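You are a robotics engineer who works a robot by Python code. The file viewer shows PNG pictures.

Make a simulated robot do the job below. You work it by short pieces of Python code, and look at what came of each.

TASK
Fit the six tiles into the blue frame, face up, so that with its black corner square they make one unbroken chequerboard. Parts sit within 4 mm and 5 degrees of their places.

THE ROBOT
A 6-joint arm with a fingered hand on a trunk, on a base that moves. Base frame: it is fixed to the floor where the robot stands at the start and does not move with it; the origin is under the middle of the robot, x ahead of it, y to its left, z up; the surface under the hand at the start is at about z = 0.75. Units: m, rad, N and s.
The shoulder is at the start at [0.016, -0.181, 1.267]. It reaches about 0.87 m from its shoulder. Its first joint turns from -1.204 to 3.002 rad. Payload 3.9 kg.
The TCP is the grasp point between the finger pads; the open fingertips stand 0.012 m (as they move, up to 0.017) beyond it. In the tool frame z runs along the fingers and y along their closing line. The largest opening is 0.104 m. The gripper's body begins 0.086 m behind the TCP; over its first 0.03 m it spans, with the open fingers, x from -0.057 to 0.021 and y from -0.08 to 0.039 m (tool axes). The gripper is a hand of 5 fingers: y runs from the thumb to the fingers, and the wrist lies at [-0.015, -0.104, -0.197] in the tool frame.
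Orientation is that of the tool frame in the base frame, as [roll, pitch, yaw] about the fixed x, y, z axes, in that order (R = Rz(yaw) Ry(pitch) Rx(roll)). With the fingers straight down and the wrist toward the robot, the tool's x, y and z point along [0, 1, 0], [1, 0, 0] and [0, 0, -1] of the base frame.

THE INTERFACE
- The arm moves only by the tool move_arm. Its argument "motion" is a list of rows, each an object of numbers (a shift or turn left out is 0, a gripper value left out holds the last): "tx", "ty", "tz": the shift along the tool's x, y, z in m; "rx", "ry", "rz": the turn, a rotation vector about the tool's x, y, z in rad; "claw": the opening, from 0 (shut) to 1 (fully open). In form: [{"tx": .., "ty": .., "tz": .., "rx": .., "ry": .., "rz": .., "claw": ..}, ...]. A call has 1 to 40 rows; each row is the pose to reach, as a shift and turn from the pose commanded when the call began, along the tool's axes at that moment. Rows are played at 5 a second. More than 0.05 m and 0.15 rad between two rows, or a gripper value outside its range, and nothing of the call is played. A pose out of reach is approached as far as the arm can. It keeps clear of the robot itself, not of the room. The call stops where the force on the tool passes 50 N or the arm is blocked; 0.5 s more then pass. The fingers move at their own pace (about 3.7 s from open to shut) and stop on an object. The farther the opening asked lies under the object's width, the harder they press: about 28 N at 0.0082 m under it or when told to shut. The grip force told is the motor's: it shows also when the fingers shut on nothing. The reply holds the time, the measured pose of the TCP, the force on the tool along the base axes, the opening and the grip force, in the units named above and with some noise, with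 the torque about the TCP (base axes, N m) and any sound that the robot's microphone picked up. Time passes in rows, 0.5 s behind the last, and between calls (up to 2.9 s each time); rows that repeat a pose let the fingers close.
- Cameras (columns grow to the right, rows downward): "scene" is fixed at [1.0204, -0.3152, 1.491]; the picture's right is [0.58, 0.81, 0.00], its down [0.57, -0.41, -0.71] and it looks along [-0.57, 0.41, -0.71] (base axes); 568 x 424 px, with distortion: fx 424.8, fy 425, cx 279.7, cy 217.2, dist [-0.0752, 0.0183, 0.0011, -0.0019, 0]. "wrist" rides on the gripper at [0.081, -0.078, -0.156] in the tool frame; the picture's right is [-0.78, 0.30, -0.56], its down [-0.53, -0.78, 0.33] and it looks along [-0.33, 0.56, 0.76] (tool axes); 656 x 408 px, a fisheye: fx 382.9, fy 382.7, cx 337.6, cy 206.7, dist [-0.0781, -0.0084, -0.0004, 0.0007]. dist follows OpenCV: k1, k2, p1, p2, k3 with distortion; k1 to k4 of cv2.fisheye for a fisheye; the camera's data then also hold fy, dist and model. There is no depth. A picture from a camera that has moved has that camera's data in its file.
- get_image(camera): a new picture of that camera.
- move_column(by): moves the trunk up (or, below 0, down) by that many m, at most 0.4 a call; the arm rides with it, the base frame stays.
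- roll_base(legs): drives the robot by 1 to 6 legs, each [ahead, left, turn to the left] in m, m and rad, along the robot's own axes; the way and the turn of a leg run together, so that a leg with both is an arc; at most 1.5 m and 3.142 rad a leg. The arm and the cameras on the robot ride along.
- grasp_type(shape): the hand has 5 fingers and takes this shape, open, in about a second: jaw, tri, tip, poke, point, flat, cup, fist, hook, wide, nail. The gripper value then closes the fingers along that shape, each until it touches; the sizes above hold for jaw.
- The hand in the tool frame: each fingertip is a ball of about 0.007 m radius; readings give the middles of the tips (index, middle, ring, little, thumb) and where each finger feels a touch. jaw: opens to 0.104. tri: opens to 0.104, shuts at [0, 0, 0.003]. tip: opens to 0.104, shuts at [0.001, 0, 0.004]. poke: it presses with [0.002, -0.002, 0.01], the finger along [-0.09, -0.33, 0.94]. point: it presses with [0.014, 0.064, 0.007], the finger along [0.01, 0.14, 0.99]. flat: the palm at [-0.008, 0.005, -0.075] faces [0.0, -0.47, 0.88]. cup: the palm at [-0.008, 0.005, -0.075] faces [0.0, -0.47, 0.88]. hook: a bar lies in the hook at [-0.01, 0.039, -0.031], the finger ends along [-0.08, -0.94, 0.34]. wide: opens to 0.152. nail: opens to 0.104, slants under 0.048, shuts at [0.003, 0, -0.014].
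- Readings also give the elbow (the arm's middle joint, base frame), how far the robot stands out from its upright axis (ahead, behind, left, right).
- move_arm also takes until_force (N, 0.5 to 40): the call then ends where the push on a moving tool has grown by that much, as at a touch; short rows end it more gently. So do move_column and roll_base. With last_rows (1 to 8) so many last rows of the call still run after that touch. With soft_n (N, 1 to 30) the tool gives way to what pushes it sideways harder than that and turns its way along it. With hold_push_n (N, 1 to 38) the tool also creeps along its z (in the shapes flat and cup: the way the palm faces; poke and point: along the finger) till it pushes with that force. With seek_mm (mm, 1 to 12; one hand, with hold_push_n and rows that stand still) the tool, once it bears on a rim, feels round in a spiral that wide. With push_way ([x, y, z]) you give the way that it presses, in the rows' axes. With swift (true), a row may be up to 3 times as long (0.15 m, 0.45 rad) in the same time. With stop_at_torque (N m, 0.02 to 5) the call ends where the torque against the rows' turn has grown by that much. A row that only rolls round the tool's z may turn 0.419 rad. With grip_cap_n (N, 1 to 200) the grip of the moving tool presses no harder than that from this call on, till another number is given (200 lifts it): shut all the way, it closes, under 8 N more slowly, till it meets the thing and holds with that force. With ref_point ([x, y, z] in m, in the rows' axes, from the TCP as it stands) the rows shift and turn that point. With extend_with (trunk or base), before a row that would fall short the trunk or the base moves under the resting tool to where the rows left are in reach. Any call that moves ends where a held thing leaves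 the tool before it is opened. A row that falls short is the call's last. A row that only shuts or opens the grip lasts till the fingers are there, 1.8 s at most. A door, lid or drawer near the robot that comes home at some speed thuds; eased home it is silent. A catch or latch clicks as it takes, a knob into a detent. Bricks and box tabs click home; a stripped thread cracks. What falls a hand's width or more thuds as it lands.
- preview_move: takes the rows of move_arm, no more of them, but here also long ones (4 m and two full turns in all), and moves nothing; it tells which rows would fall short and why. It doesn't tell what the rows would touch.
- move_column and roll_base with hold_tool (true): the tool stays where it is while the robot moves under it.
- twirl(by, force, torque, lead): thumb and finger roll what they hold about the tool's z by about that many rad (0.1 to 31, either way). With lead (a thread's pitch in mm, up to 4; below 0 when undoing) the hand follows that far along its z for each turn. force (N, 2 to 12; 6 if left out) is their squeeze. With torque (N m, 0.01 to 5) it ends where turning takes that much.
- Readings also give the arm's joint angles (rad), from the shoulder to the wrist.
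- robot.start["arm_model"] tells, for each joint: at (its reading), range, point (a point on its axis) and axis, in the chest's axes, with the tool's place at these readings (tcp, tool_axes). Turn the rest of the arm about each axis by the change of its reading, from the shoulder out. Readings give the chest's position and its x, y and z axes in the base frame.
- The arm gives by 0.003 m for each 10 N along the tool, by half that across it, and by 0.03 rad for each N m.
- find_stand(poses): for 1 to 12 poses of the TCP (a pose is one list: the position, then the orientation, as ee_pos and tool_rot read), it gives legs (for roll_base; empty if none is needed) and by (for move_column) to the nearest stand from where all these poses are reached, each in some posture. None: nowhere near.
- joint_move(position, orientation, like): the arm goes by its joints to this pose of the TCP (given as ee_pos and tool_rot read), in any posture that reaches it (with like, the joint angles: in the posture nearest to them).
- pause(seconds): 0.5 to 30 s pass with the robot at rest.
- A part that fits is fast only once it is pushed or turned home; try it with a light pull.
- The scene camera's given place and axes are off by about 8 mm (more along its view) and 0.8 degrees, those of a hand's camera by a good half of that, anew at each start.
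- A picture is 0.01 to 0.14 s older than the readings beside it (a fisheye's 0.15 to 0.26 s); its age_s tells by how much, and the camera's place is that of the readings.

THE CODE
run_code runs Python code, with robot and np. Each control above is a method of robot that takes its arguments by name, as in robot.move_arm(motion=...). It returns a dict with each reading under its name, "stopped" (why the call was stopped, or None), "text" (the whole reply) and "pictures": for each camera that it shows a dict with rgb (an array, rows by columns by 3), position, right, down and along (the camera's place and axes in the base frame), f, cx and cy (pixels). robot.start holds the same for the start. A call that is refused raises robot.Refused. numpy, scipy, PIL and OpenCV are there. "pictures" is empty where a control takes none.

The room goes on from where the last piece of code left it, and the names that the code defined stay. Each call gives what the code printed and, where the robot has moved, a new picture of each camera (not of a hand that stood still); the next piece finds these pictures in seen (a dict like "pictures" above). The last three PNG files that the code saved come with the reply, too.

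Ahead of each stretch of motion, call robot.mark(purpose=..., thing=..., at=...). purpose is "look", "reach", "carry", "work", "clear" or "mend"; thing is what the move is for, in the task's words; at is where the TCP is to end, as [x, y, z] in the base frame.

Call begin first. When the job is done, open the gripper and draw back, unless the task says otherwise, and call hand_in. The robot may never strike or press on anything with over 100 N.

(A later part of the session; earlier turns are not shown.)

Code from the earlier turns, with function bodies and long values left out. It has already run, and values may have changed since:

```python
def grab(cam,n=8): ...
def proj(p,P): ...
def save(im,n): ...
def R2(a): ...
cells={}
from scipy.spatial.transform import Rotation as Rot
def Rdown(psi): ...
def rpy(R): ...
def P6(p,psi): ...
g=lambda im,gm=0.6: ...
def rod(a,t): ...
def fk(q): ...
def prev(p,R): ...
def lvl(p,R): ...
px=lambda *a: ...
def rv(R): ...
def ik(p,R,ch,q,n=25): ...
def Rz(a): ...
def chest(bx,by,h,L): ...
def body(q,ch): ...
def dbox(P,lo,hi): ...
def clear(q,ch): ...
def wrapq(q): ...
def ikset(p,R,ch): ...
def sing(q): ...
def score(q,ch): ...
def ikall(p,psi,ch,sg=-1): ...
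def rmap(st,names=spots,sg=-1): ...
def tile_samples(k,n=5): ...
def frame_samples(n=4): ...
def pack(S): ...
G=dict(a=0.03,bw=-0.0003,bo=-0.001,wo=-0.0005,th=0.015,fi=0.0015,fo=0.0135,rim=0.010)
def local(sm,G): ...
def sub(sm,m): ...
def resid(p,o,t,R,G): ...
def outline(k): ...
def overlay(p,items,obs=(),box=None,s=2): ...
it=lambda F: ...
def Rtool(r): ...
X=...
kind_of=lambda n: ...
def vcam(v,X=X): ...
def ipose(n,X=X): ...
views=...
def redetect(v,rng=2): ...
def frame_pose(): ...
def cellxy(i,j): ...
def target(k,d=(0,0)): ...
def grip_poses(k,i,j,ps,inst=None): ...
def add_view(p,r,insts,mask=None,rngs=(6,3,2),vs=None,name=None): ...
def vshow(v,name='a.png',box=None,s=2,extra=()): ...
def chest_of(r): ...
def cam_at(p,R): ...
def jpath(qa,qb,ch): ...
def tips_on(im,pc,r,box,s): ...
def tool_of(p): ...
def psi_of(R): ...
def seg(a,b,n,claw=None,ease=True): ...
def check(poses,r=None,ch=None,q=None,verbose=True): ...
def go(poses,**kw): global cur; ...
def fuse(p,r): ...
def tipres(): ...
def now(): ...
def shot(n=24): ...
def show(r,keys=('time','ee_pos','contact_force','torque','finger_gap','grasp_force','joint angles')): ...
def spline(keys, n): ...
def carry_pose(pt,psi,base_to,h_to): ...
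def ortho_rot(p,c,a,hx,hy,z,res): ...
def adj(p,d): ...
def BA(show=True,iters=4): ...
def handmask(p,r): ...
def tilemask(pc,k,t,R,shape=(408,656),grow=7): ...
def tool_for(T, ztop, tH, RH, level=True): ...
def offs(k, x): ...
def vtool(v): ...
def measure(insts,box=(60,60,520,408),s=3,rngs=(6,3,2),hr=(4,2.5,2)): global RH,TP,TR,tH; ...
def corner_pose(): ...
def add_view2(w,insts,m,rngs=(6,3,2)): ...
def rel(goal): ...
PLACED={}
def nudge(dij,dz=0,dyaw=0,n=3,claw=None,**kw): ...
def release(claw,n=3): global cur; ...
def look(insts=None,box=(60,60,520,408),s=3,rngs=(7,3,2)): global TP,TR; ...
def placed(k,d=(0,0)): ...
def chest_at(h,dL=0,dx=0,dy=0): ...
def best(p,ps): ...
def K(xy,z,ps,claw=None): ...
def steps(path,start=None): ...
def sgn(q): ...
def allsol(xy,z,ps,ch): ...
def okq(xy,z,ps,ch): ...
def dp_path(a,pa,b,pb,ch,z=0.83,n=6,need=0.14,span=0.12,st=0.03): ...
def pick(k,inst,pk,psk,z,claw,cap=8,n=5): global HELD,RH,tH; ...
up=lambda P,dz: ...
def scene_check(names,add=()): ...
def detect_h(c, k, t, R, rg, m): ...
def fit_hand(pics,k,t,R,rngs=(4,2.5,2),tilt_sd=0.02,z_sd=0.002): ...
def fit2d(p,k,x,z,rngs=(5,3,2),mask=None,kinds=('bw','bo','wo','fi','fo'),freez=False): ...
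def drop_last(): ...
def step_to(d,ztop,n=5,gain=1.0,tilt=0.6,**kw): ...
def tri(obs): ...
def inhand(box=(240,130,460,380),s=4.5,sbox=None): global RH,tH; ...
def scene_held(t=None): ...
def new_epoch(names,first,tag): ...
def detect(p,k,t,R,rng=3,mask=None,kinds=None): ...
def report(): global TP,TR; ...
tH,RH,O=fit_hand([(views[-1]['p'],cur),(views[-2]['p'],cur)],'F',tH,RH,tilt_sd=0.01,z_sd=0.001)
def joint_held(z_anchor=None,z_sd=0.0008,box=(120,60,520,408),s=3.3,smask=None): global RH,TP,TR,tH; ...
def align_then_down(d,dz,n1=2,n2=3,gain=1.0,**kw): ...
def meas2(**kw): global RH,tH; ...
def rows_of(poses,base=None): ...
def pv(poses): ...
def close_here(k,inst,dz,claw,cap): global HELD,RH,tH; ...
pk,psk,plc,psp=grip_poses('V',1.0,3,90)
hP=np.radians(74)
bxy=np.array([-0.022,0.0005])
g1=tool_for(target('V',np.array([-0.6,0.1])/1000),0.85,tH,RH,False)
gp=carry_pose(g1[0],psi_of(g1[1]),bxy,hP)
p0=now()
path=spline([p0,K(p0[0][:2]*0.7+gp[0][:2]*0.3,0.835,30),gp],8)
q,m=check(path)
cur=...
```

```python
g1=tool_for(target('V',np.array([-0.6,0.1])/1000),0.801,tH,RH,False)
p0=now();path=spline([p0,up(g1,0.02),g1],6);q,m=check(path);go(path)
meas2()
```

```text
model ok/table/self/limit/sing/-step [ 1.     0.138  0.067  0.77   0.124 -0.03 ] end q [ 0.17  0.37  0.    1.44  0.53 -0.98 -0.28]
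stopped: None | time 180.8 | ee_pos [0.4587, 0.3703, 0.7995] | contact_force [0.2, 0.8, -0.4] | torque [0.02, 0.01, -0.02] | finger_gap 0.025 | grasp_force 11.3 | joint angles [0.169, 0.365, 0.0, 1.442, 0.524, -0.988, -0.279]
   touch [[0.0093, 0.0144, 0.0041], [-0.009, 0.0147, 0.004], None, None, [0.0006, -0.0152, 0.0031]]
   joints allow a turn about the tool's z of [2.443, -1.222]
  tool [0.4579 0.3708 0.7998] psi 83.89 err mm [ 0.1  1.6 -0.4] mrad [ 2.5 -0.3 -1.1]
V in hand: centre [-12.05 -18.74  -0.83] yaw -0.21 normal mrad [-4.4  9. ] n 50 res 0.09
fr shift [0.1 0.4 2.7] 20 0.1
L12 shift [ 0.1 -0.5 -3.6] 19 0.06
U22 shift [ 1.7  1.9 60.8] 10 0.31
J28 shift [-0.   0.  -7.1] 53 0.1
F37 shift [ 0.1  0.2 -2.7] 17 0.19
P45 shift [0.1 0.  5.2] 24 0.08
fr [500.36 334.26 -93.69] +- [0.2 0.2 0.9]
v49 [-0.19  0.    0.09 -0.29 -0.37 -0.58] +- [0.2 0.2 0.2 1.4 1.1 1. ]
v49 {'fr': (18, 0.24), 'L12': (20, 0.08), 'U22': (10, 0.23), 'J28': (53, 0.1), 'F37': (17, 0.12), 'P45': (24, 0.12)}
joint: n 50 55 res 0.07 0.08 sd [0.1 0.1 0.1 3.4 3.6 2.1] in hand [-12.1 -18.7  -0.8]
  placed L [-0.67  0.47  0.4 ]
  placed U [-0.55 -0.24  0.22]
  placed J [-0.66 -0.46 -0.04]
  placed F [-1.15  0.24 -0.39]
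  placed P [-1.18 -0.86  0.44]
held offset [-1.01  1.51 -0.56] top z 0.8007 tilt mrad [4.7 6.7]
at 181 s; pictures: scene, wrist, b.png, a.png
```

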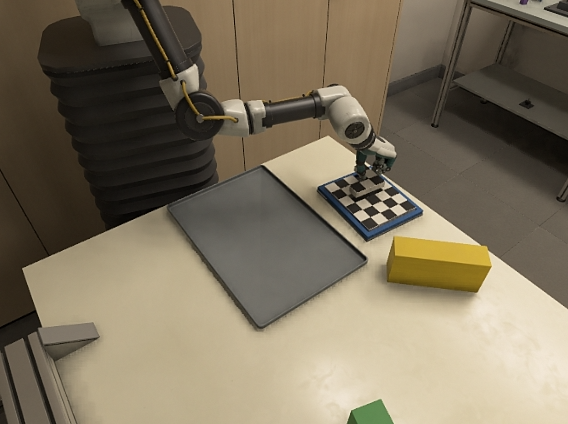

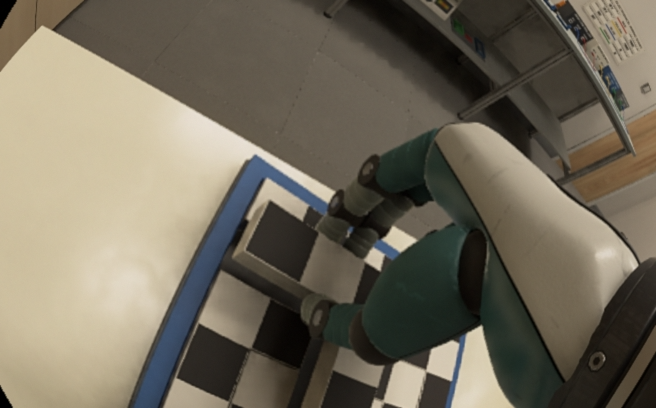

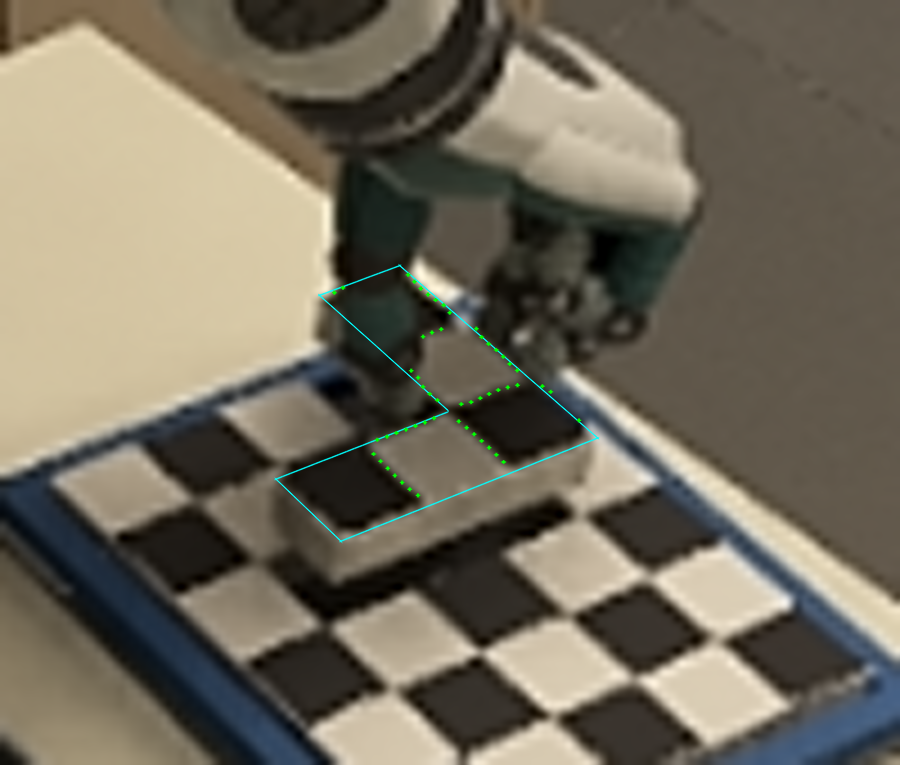

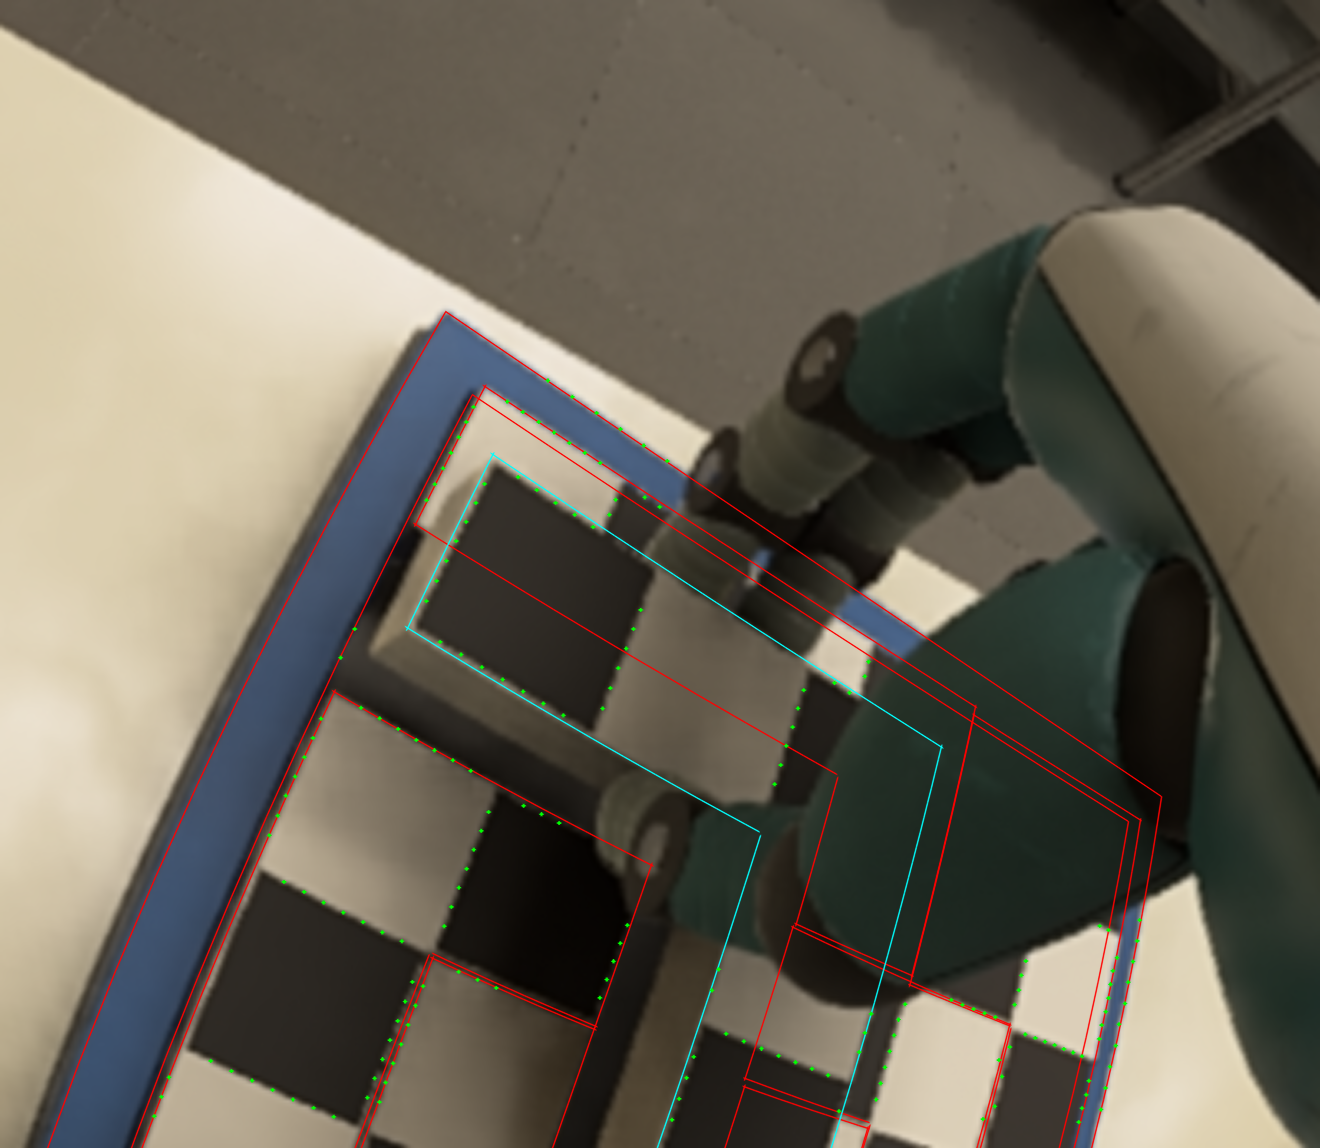

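```python
step_to((-0.6,0.0),0.7900,n=4);meas2()
```

```text
step mm [  0.1  -1.6 -10.6] mrad [ 4.  -2.8  9.8]
stopped: None | time 182.1 | ee_pos [0.4581, 0.3687, 0.7886] | contact_force [-0.1, 0.5, -1.5] | torque [-0.02, 0.05, 0.01] | finger_gap 0.025 | grasp_force 10.9 | joint angles [0.166, 0.361, 0.0, 1.412, 0.538, -0.953, -0.309]
   touch [[0.0093, 0.0143, 0.0034], [-0.0088, 0.0143, 0.0044], None, None, [0.0014, -0.0149, 0.003]]
   joints allow a turn about the tool's z of [2.443, -1.222]
  tool [0.4581 0.369  0.7893] psi 84.36 err mm [ 0.1 -0.2  0.1] mrad [ 2.6  0.2 -1.6]
V in hand: centre [-12.04 -18.75  -0.84] yaw -0.20 normal mrad [-5.3 10.7] n 51 res 0.07
fr shift [-0.9 -0.1 -0.2] 18 0.07
L12 shift [ 0.3 -0.1  3.5] 19 0.04
U22 shift [ 0.8  0.3 16.2] 13 0.11
J28 shift [0.3 0.  1.5] 38 0.08
F37 shift [ 0.4 -0.1 18.9] 20 0.16
P45 shift [-0.4 -0.2  0.6] 27 0.08
fr [500.37 334.27 -93.77] +- [0.2 0.2 0.9]
v50 [-0.44 -0.05  0.59 -0.27 -0.92 -0.48] +- [0.2 0.2 0.2 1.3 1.  0.9]
v50 {'fr': (18, 0.18), 'L12': (19, 0.09), 'U22': (13, 0.17), 'J28': (47, 0.1), 'F37': (20, 0.18), 'P45': (27, 0.13)}
joint: n 51 59 res 0.08 0.08 sd [0.1 0.1 0.1 3.2 3.7 2. ] in hand [-12.2 -18.6  -0.6]
  placed L [-0.67  0.46  0.41]
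  placed U [-0.51 -0.27  0.29]
  placed J [-0.68 -0.45 -0.05]
  placed F [-1.15  0.29 -0.24]
  placed P [-1.16 -0.89  0.44]
held offset [-0.66 -0.22 -0.21] top z 0.7904 tilt mrad [0.2 4. ]
at 182 s; pictures: scene, wrist, b.png, a.png
```

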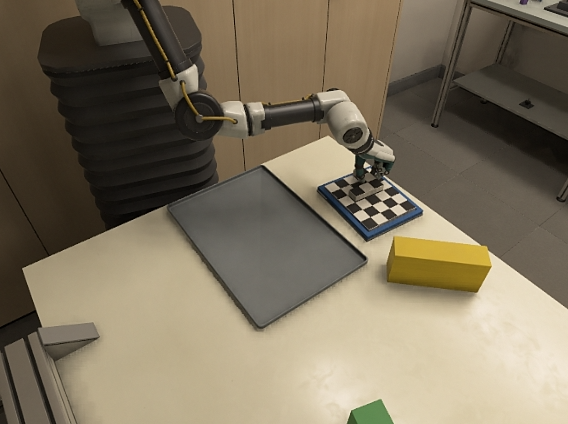

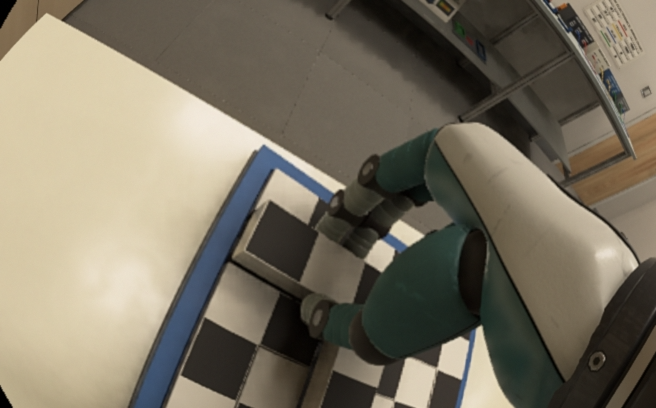

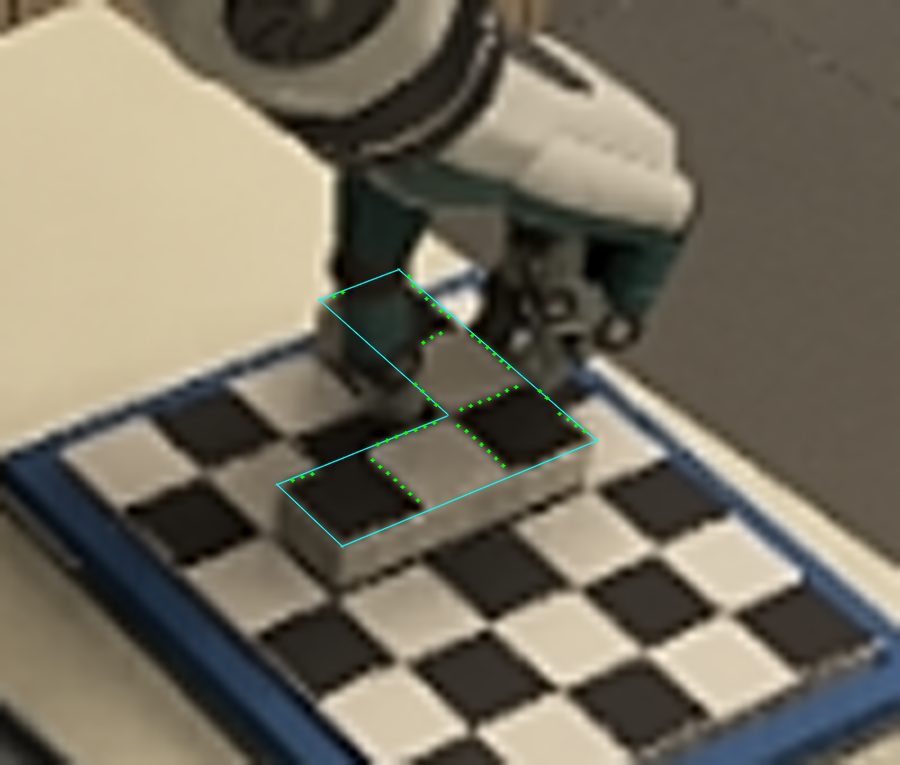

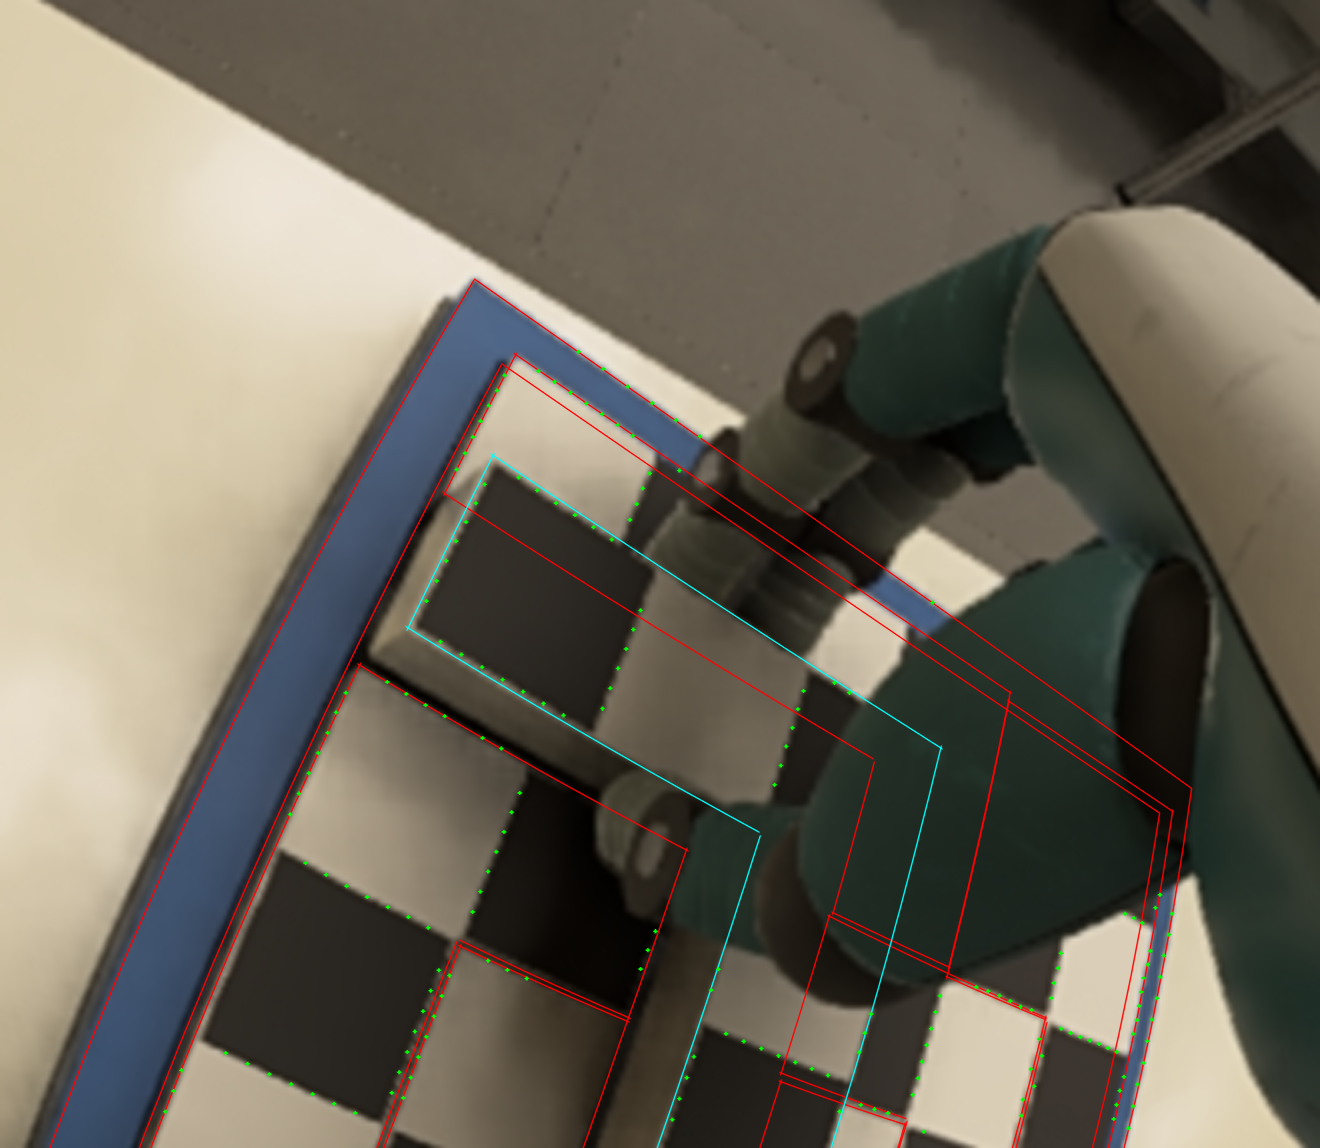

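```python
nudge((0.05,0.1),-5.6,0.15,n=4,until_force=4);meas2()
```

```text
stopped: None | time 183.4 | ee_pos [0.4589, 0.3681, 0.784] | contact_force [-0.4, -0.9, 0.2] | torque [0.03, -0.03, 0.02] | finger_gap 0.025 | grasp_force 11.5 | joint angles [0.168, 0.358, 0.0, 1.396, 0.539, -0.941, -0.318]
   touch [[0.009, 0.0133, 0.0045], [-0.0096, 0.0139, 0.0042], None, None, [0.0016, -0.0149, 0.0025]]
   joints allow a turn about the tool's z of [2.443, -1.047]
  tool [0.458  0.3688 0.7848] psi 84.38 err mm [-0.2 -0.3  1. ] mrad [-0.   0.1 -2.1]
V in hand: centre [-11.98 -18.72  -0.81] yaw -0.18 normal mrad [-7.9 10.9] n 51 res 0.08
fr shift [-0.6  0.1  0.4] 14 0.05
L12 shift [-0.2 -0.4 -2.4] 19 0.06
U22 shift [0.1 0.  6. ] 15 0.12
J28 shift [-0.1 -0.   0.6] 37 0.1
F37 shift [ 0.1 -0.   7.5] 21 0.12
P45 shift [-0.3 -0.   4.9] 26 0.1
fr [500.37 334.26 -93.81] +- [0.2 0.2 0.9]
v51 [ 0.12  0.04  0.04 -0.19 -0.69 -0.49] +- [0.2 0.2 0.2 1.3 1.  0.8]
v51 {'fr': (15, 0.15), 'L12': (19, 0.11), 'U22': (14, 0.17), 'J28': (38, 0.11), 'F37': (21, 0.17), 'P45': (26, 0.15)}
joint: n 51 62 res 0.07 0.07 sd [0.1 0.1 0.1 3.1 3.6 2. ] in hand [-12.  -18.7  -0.7]
  placed L [-0.67  0.45  0.41]
  placed U [-0.48 -0.31  0.3 ]
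  placed J [-0.67 -0.44 -0.05]
  placed F [-1.12  0.31 -0.19]
  placed P [-1.16 -0.89  0.47]
held offset [-0.34 -0.31 -0.16] top z 0.7854 tilt mrad [5.5 3.9]
at 183 s; pictures: scene, wrist, b.png, a.png
```

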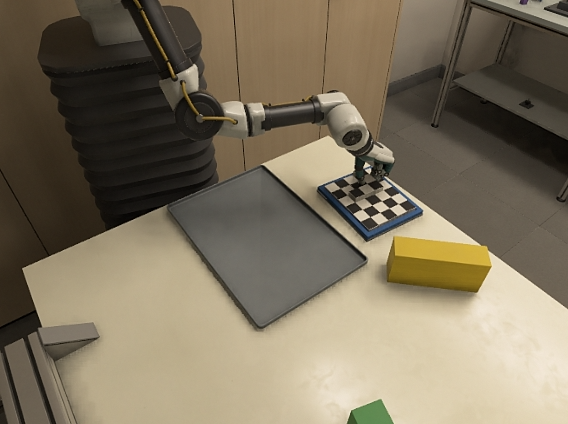

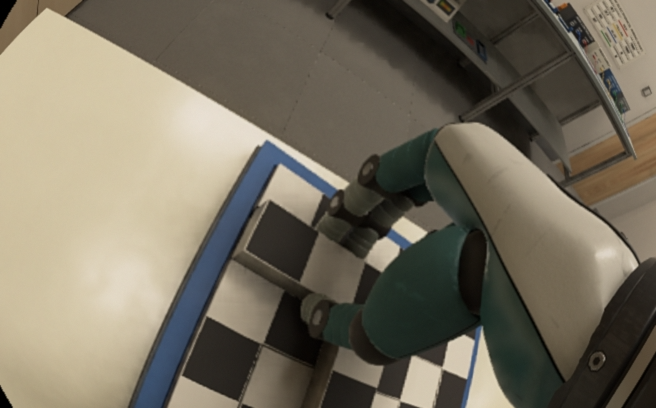

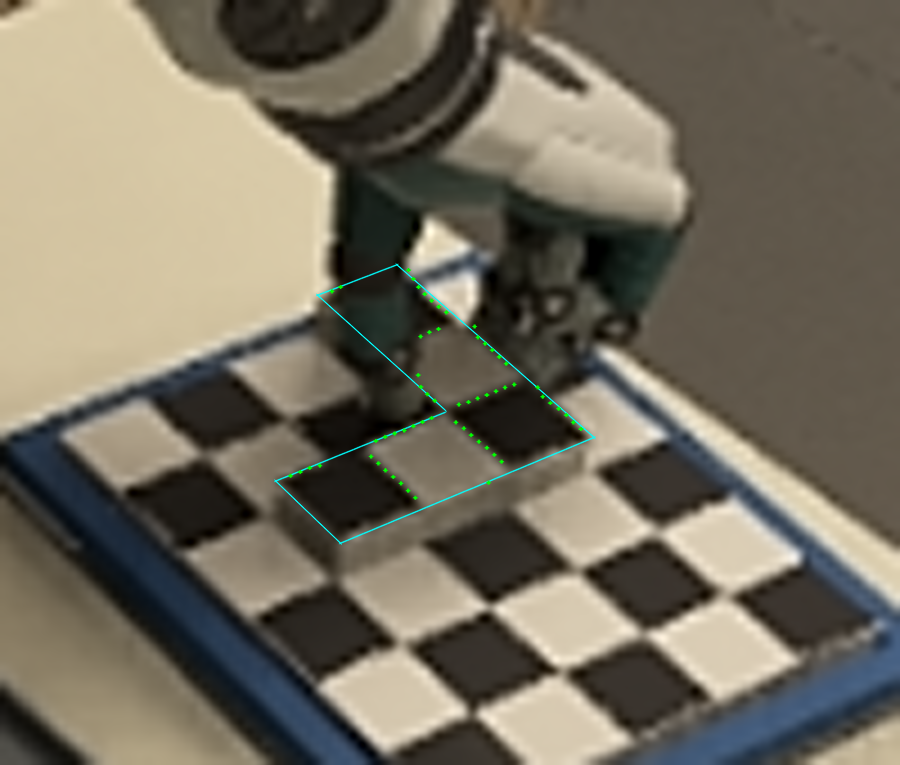

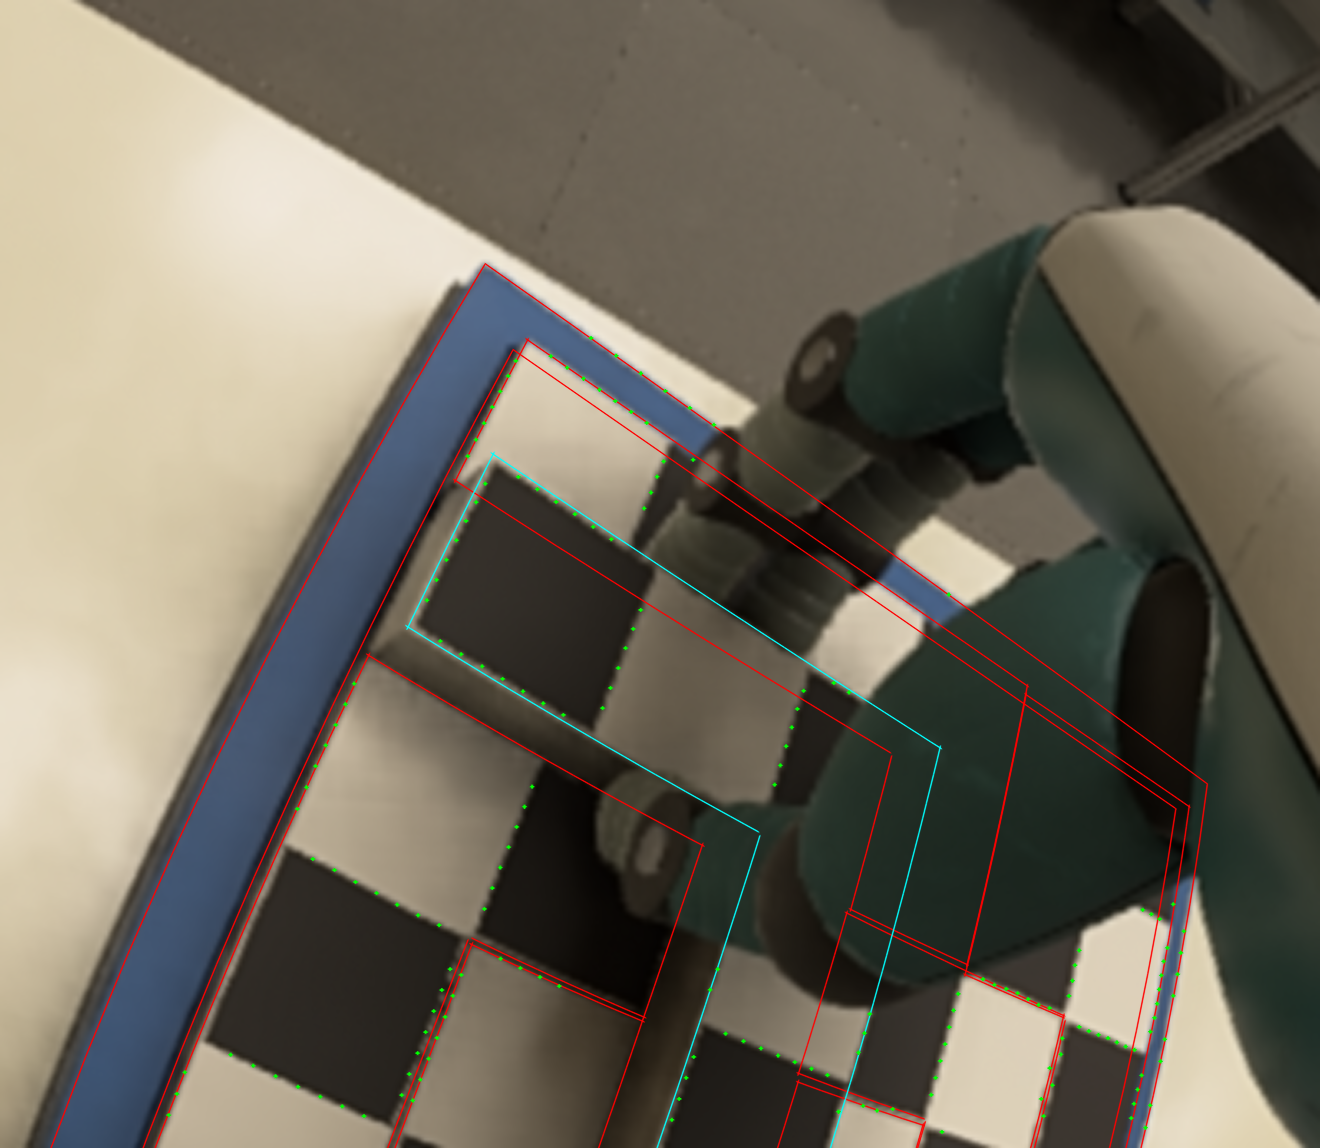

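```python
robot.mark(purpose='clear',thing='V-shaped tile',at=[0.458,0.369,0.785])
release(0.36,2)
placed('V',(-0.0006,0));v=look(box=(120,60,520,408),s=3)
c=adj(grab('scene',8),X['scene']);u=proj(c,np.array([0.5,0.334,0.77])).astype(int)
save(overlay(c,[],[],(u[0]-80,u[1]-60,u[0]+80,u[1]+60),6),'b.png')
```

```text
stopped: None | time 184.9 | ee_pos [0.459, 0.3682, 0.7843] | contact_force [-0.1, -0.3, 0.1] | torque [0.0, -0.01, -0.02] | finger_gap 0.0389 | grasp_force 0.1 | joint angles [0.168, 0.358, 0.0, 1.398, 0.538, -0.941, -0.318]
   mean force [-0.13, 0.09, -0.38]
   joints allow a turn about the tool's z of [2.443, -1.047]
[[0.0091, 0.026, 0.0042], [-0.0089, 0.0259, 0.0034], [-0.0252, -0.0057, -0.0574], [-0.0377, -0.0087, -0.063], [0.0006, -0.0274, 0.0033]]
fr shift [-0.4  0.3  0.5] 18 0.08
L12 shift [-0.2  0.1 -1.9] 33 0.18
U22 shift [-0.2  0.1  4.1] 28 0.21
J28 shift [-0.3 -0.   2.1] 45 0.13
F37 shift [0.7 0.  3.5] 18 0.37
P45 shift [-0.1  0.1  8.7] 25 0.12
V52 shift [  2.2  -0.7 -56.3] 41 0.33
fr [500.36 334.27 -93.82] +- [0.2 0.2 0.9]
v52 [ 0.29 -0.01 -0.13 -0.51  0.17 -0.15] +- [0.2 0.2 0.2 1.3 1.  0.8]
v52 {'fr': (18, 0.15), 'L12': (30, 0.14), 'U22': (25, 0.19), 'J28': (45, 0.14), 'F37': (18, 0.52), 'P45': (25, 0.14), 'V52': (40, 0.3)}
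  placed L [-0.67  0.44  0.41]
  placed U [-0.48 -0.34  0.3 ]
  placed J [-0.67 -0.46 -0.01]
  placed F [-1.03  0.33 -0.25]
  placed P [-1.14 -0.88  0.5 ]
  placed V [ 0.75  0.48 -3.3 ]
at 185 s; pictures: scene, wrist, a.png, b.png
```

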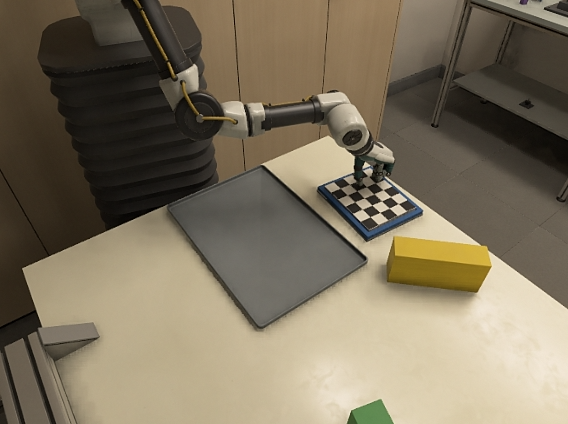

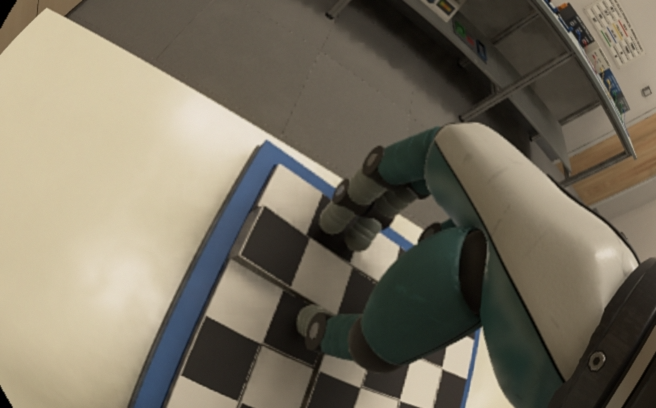

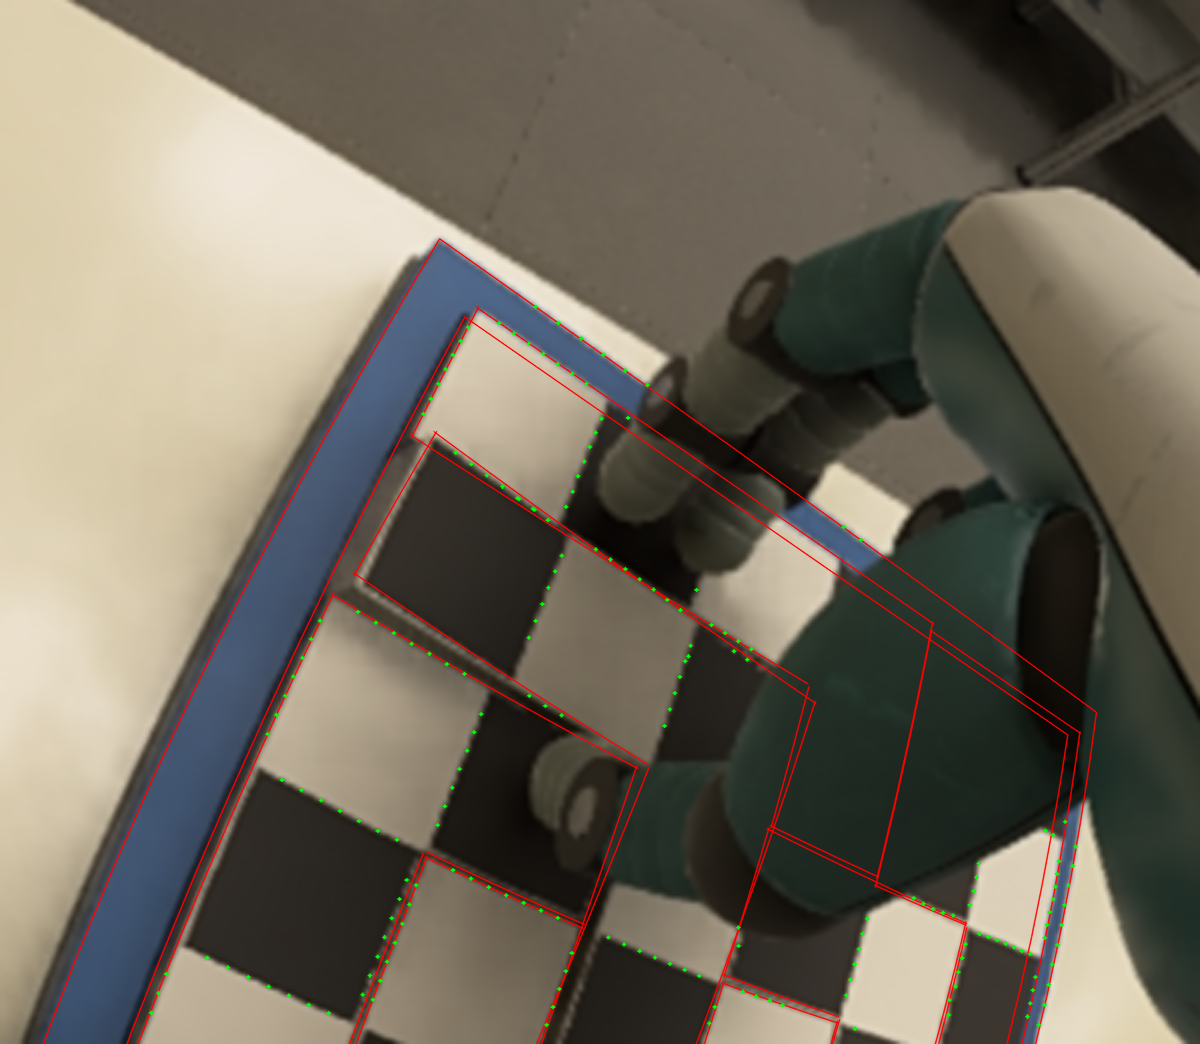

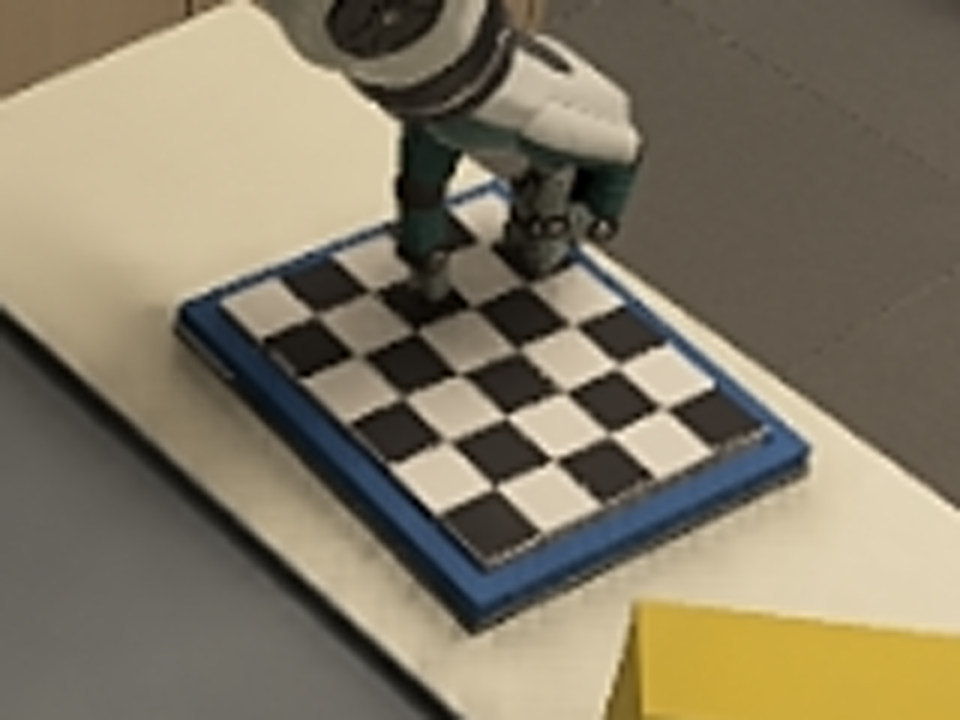

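```python
v=views[-1];ov=v['obs'].pop('V52');v['obs'].pop('F37',None)
import io,contextlib
with contextlib.redirect_stdout(io.StringIO()): BA()
def fit6(k,t0,R0,v,rgs=(4,3,2,1.5),box=(200,150,420,408),s=5,smask=None,use_s=True,tag=('a.png','b.png')):
    c0=np.r_[np.mean(list(cells[k]),0)*G['a'],0];cen=t0+R0@c0;x=np.zeros(6)
    cw=vcam(v);cs=adj(grab('scene',10),X['scene']);hm=handmask(v['p'],cur)
    def pose(x):
        Rn=Rot.from_rotvec(x[3:]).as_matrix()@R0;return cen+x[:3]-Rn@c0,Rn
    sd=np.array([0.002,0.002,0.004,0.1,0.1,0.03])
    for rg in rgs:
        ow=detect_h(cw,k,*pose(x),rg+0.5,hm);os_=detect(cs,k,*pose(x),min(rg,2.2)-0.4,smask,('bw','bo','wo'))
        F=lambda x:np.r_[resid(cw,ow,*pose(x),G),resid(cs,os_,*pose(x),G)*(1.0 if use_s else 1e-3)]
        for itn in range(6):
            r0=F(x);J=np.array([F(x+e*1e-6)-r0 for e in np.eye(6)]).T/1e-6;w=1/(1+(r0/(1.5 if itn<2 else 0.4))**2)/0.4**2
            Hh=J.T@(J*w[:,None])+np.diag(1/sd**2);x=x-np.linalg.solve(Hh,J.T@(w*r0)+x/sd**2)
    t,R=pose(x);n=len(ow['uv'])
    print(k,'n',n,len(os_['uv']),'res',np.median(np.abs(r0[:n])).round(2),np.median(np.abs(r0[n:])).round(2),'sd',(np.sqrt(np.diag(np.linalg.inv(Hh)))*1000).round(1))
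    print('  offset',offs(k,np.r_[t[:2],np.arctan2(R[1,0],R[0,0])]),'centre z %.4f'%(t+R@c0)[2],'tilt (i,j) mrad',(R2(X['fr'][2]).T@R[:2,2]*1000).round(1))
    if tag:
        u=proj(cs,cen).astype(int)
        save(overlay(cs,[(k,t,R,(0,255,255))],[os_],(u[0]-45,u[1]-35,u[0]+45,u[1]+35),11),tag[1])
        save(overlay(cw,[(k,t,R,(0,255,255))],[ow],box,s),tag[0])
    return t,R
T=target('V',(-0.0005,0));X['V52']=T.copy();t0,R0=ipose('V52')
jv=np.r_[R2(X['fr'][2])@[0,1],0];iv=np.r_[R2(X['fr'][2])@[1,0],0]
piv=np.r_[cellxy(2.5,3),0.772];Q=Rot.from_rotvec(jv*0.1).as_matrix()
tV,RV=fit6('V',piv+Q@(t0-piv),Q@R0,v)
def corners_V(t,R):
    for ij in [(-0.5,2.5),(-0.5,3.5),(2.5,3.5),(2.5,0.5),(1.5,0.5),(1.5,2.5)]:
        T0=target('V');loc=np.r_[R2(T0[2]).T@(cellxy(*ij)-T0[:2]),0]
        top=t+R@loc;bot=t+R@(loc-[0,0,G['th']])
        print(ij,'top dz %.1f'%((top[2]-X['zin'][0])*1000),'top dij',(R2(X['fr'][2]).T@(top[:2]-cellxy(*ij))*1000).round(1),'bottom dij',(R2(X['fr'][2]).T@(bot[:2]-cellxy(*ij))*1000).round(1))
corners_V(tV,RV)
w=grab('wrist',8);save(overlay(w,[],[],(210,170,330,300),8),'c.png')
c=scene_check([n for k_,n in PLACED.items() if k_!='V'])
```

```text
V n 58 74 res 0.08 0.1 sd [0.1 0.1 0.1 3.3 4.3 2.3]
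  offset [-0.   -0.92  0.05] centre z 0.7749 tilt (i,j) mrad [91.6  3. ]
(-0.5, 2.5) top dz 8.1 top dij [ 0.3 -1. ] bottom dij [-1.1 -1. ]
(-0.5, 3.5) top dz 8.0 top dij [ 0.3 -1. ] bottom dij [-1.2 -1. ]
(2.5, 3.5) top dz -0.3 top dij [-0.1 -0.9] bottom dij [-1.5 -0.9]
(2.5, 0.5) top dz 0.0 top dij [ 0.  -0.9] bottom dij [-1.4 -0.9]
(1.5, 0.5) top dz 2.8 top dij [ 0.1 -0.9] bottom dij [-1.3 -1. ]
(1.5, 2.5) top dz 2.6 top dij [ 0.1 -0.9] bottom dij [-1.4 -1. ]
scene L12 [  0.1  -0.4 -14. ] 75 0.15
scene U22 [-0.4  0.4 -1.7] 91 0.15
scene J28 [-2.1  0.  38. ] 54 0.14
scene F37 [ 0.1 -0.2 -6.6] 105 0.13
scene P45 [-0.5  0.2 -2.7] 69 0.07
at 185 s; pictures: b.png, a.png, c.png
```

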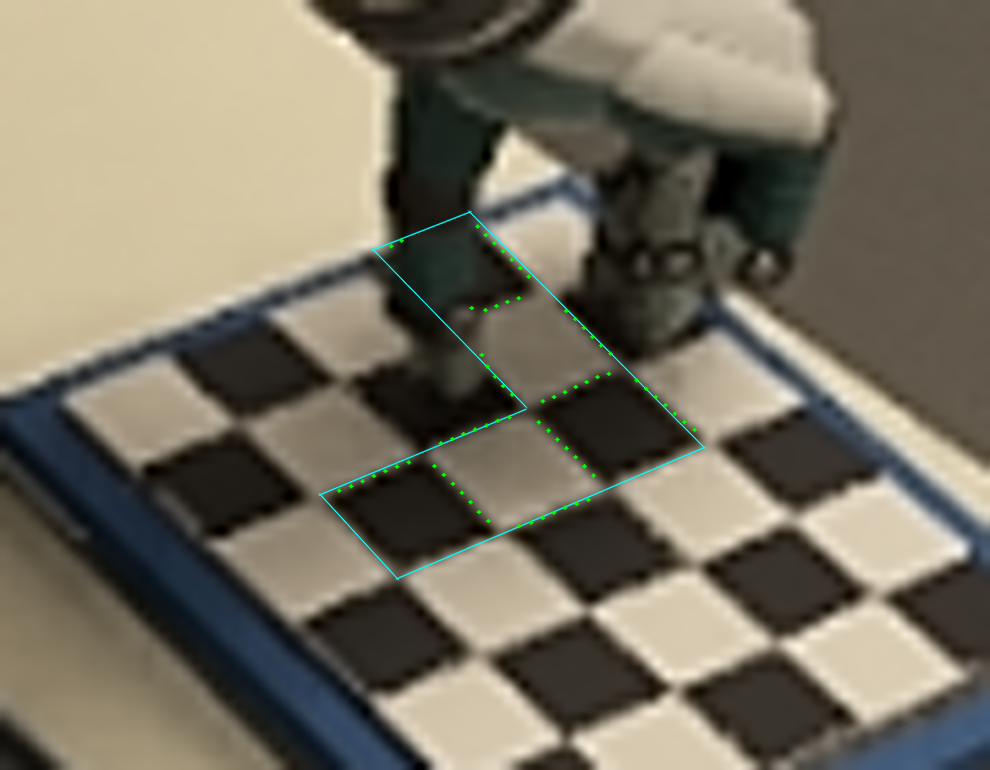

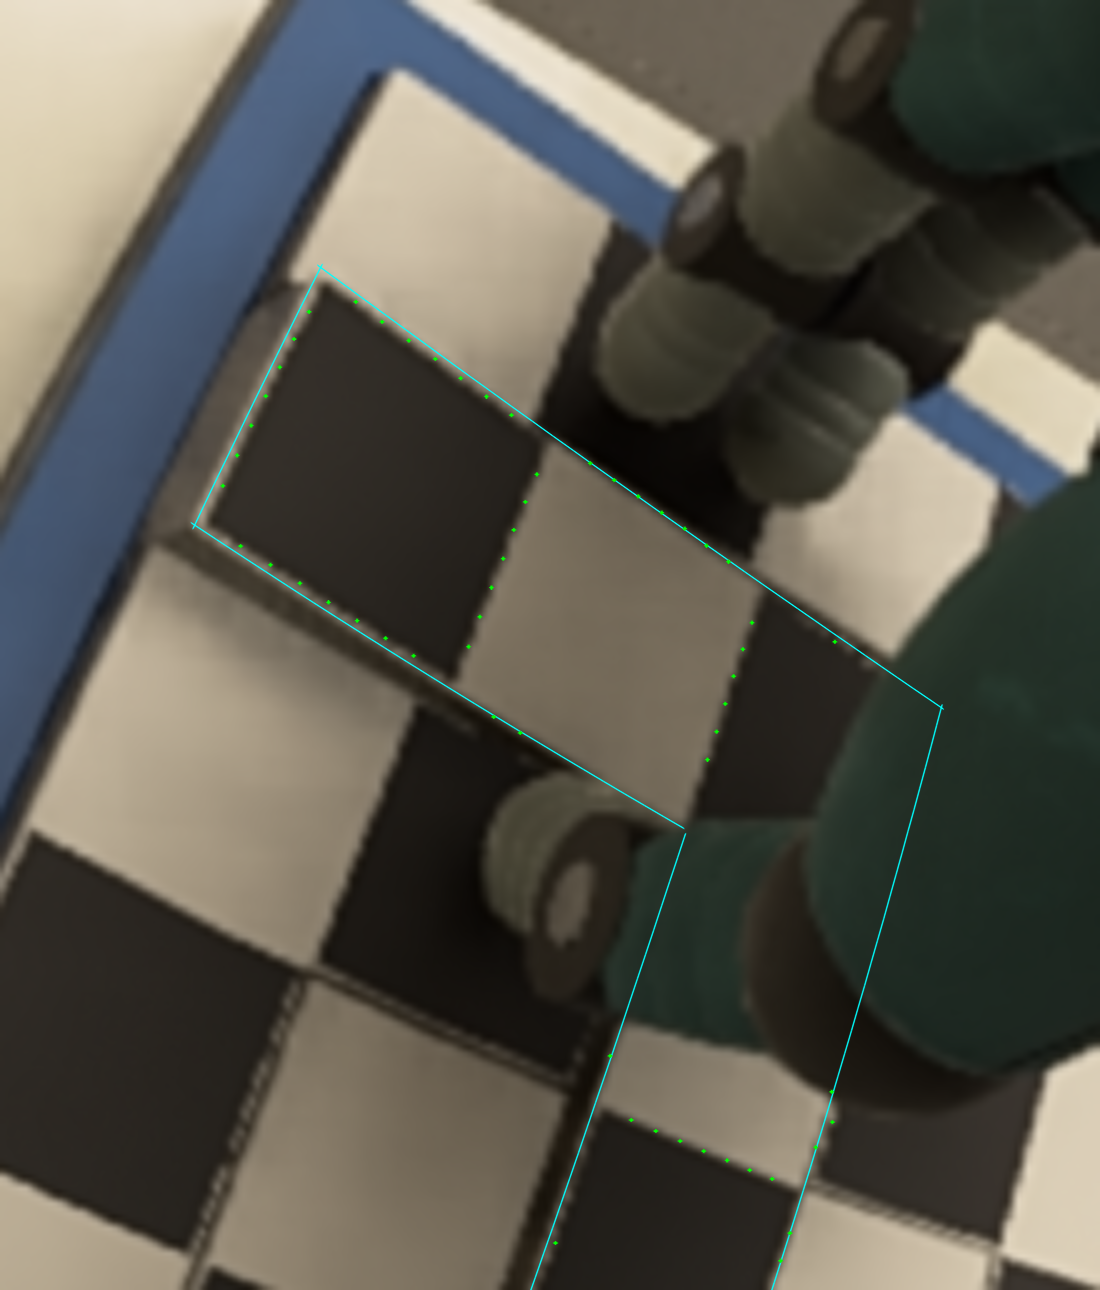

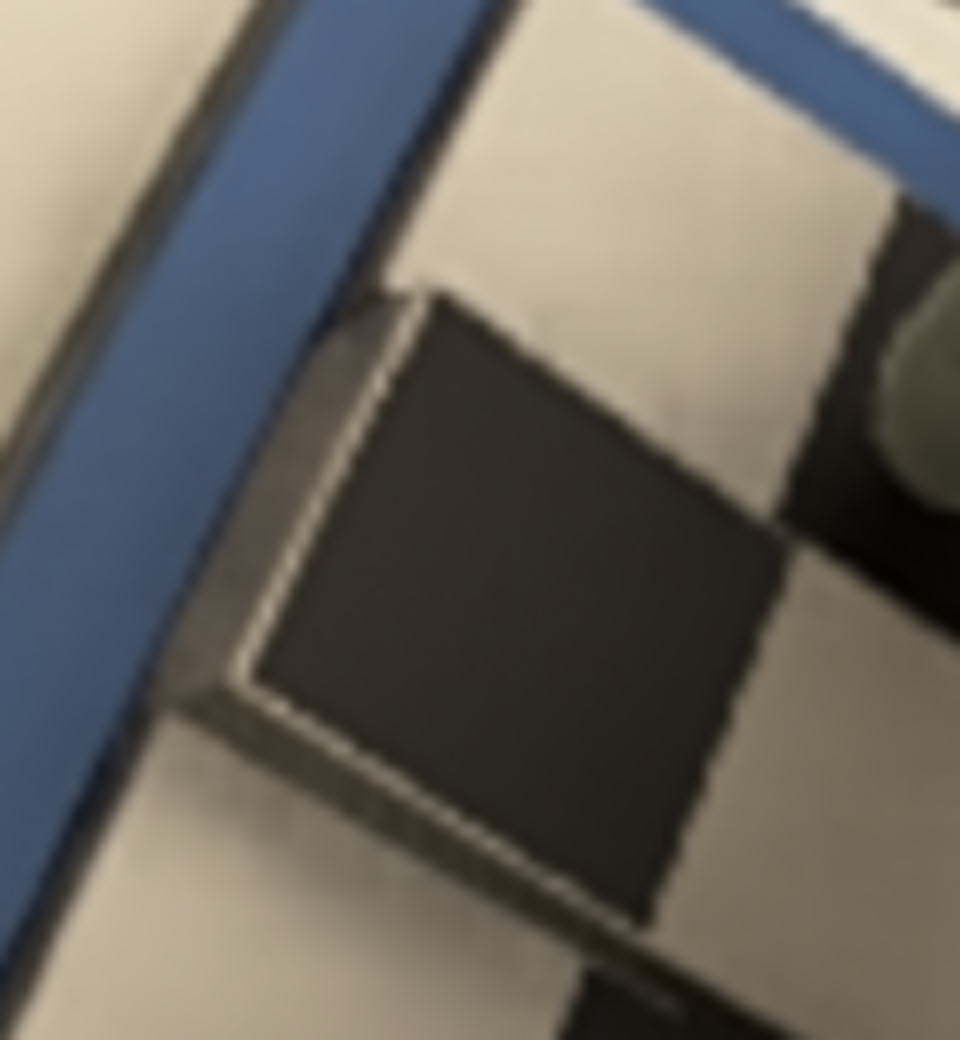

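```python
TP,TR=vtool(views[-1]);p0=now()
xy=cellxy(0.12,3-0.02)
a=rel((np.r_[xy,0.7965],TR));b=rel((np.r_[xy+iv[:2]*0.0004,0.7822],TR))
robot.mark(purpose='work',thing='V-shaped tile',at=[round(float(xy[0]),3),round(float(xy[1]),3),0.783])
path=spline([p0,(*up(p0,0.008)[:2],0.36),((p0[0]+a[0])/2*[1,1,0]+[0,0,0.800],p0[1],0.0),(*a,0.0)],10)
print([ (x[0].round(4),x[2]) for x in path]);go(path)
print(cur['fingertips'])
go(seg(now(),b,4,0.0),until_force=8)
w=shot();save(overlay(w,[],[],(200,150,420,408),4),'a.png')
```

```text
[(array([0.4581, 0.3688, 0.7878]), 0.36), (array([0.4581, 0.3688, 0.7908]), 0.36), (array([0.458 , 0.3689, 0.7937]), 0.0), (array([0.4554, 0.369 , 0.7964]), 0.0), (array([0.4504, 0.3693, 0.7989]), 0.0), (array([0.4453, 0.3696, 0.8   ]), 0.0), (array([0.4412, 0.3698, 0.7998]), 0.0), (array([0.4375, 0.37  , 0.7991]), 0.0), (array([0.4342, 0.3702, 0.7979]), 0.0), (array([0.4317, 0.3703, 0.7965]), 0.0)]
stopped: None | time 187.4 | ee_pos [0.433, 0.3706, 0.7963] | contact_force [0.1, 0.0, 0.9] | torque [-0.02, 0.02, -0.03] | finger_gap 0.0001 | grasp_force 4.1 | joint angles [0.131, 0.314, 0.0, 1.496, 0.464, -0.988, -0.262]
   joints allow a turn about the tool's z of [2.618, -1.396]
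  tool [0.4324 0.3705 0.7958] psi 84.35 err mm [ 0.7  0.2 -0.7] mrad [-1.3  0.2 -0.6]
[[0.0088, 0.0025, 0.0037], [-0.0094, 0.0029, 0.0044], [-0.025, -0.007, -0.0554], [-0.0366, -0.0082, -0.0633], [-0.0008, -0.0069, 0.0026]]
stopped: None | time 188.7 | ee_pos [0.4319, 0.3705, 0.7841] | contact_force [0.2, -0.5, 2.3] | torque [-0.02, 0.03, 0.0] | finger_gap 0.0001 | grasp_force 10.7 | joint angles [0.134, 0.3, 0.0, 1.454, 0.463, -0.955, -0.283]
   joints allow a turn about the tool's z of [2.443, -1.396]
  tool [0.4308 0.3707 0.7841] psi 84.41 err mm [-1.3  0.4  1.8] mrad [-0.7 -0.7  0.5]
at 189 s; pictures: scene, wrist, a.png
```

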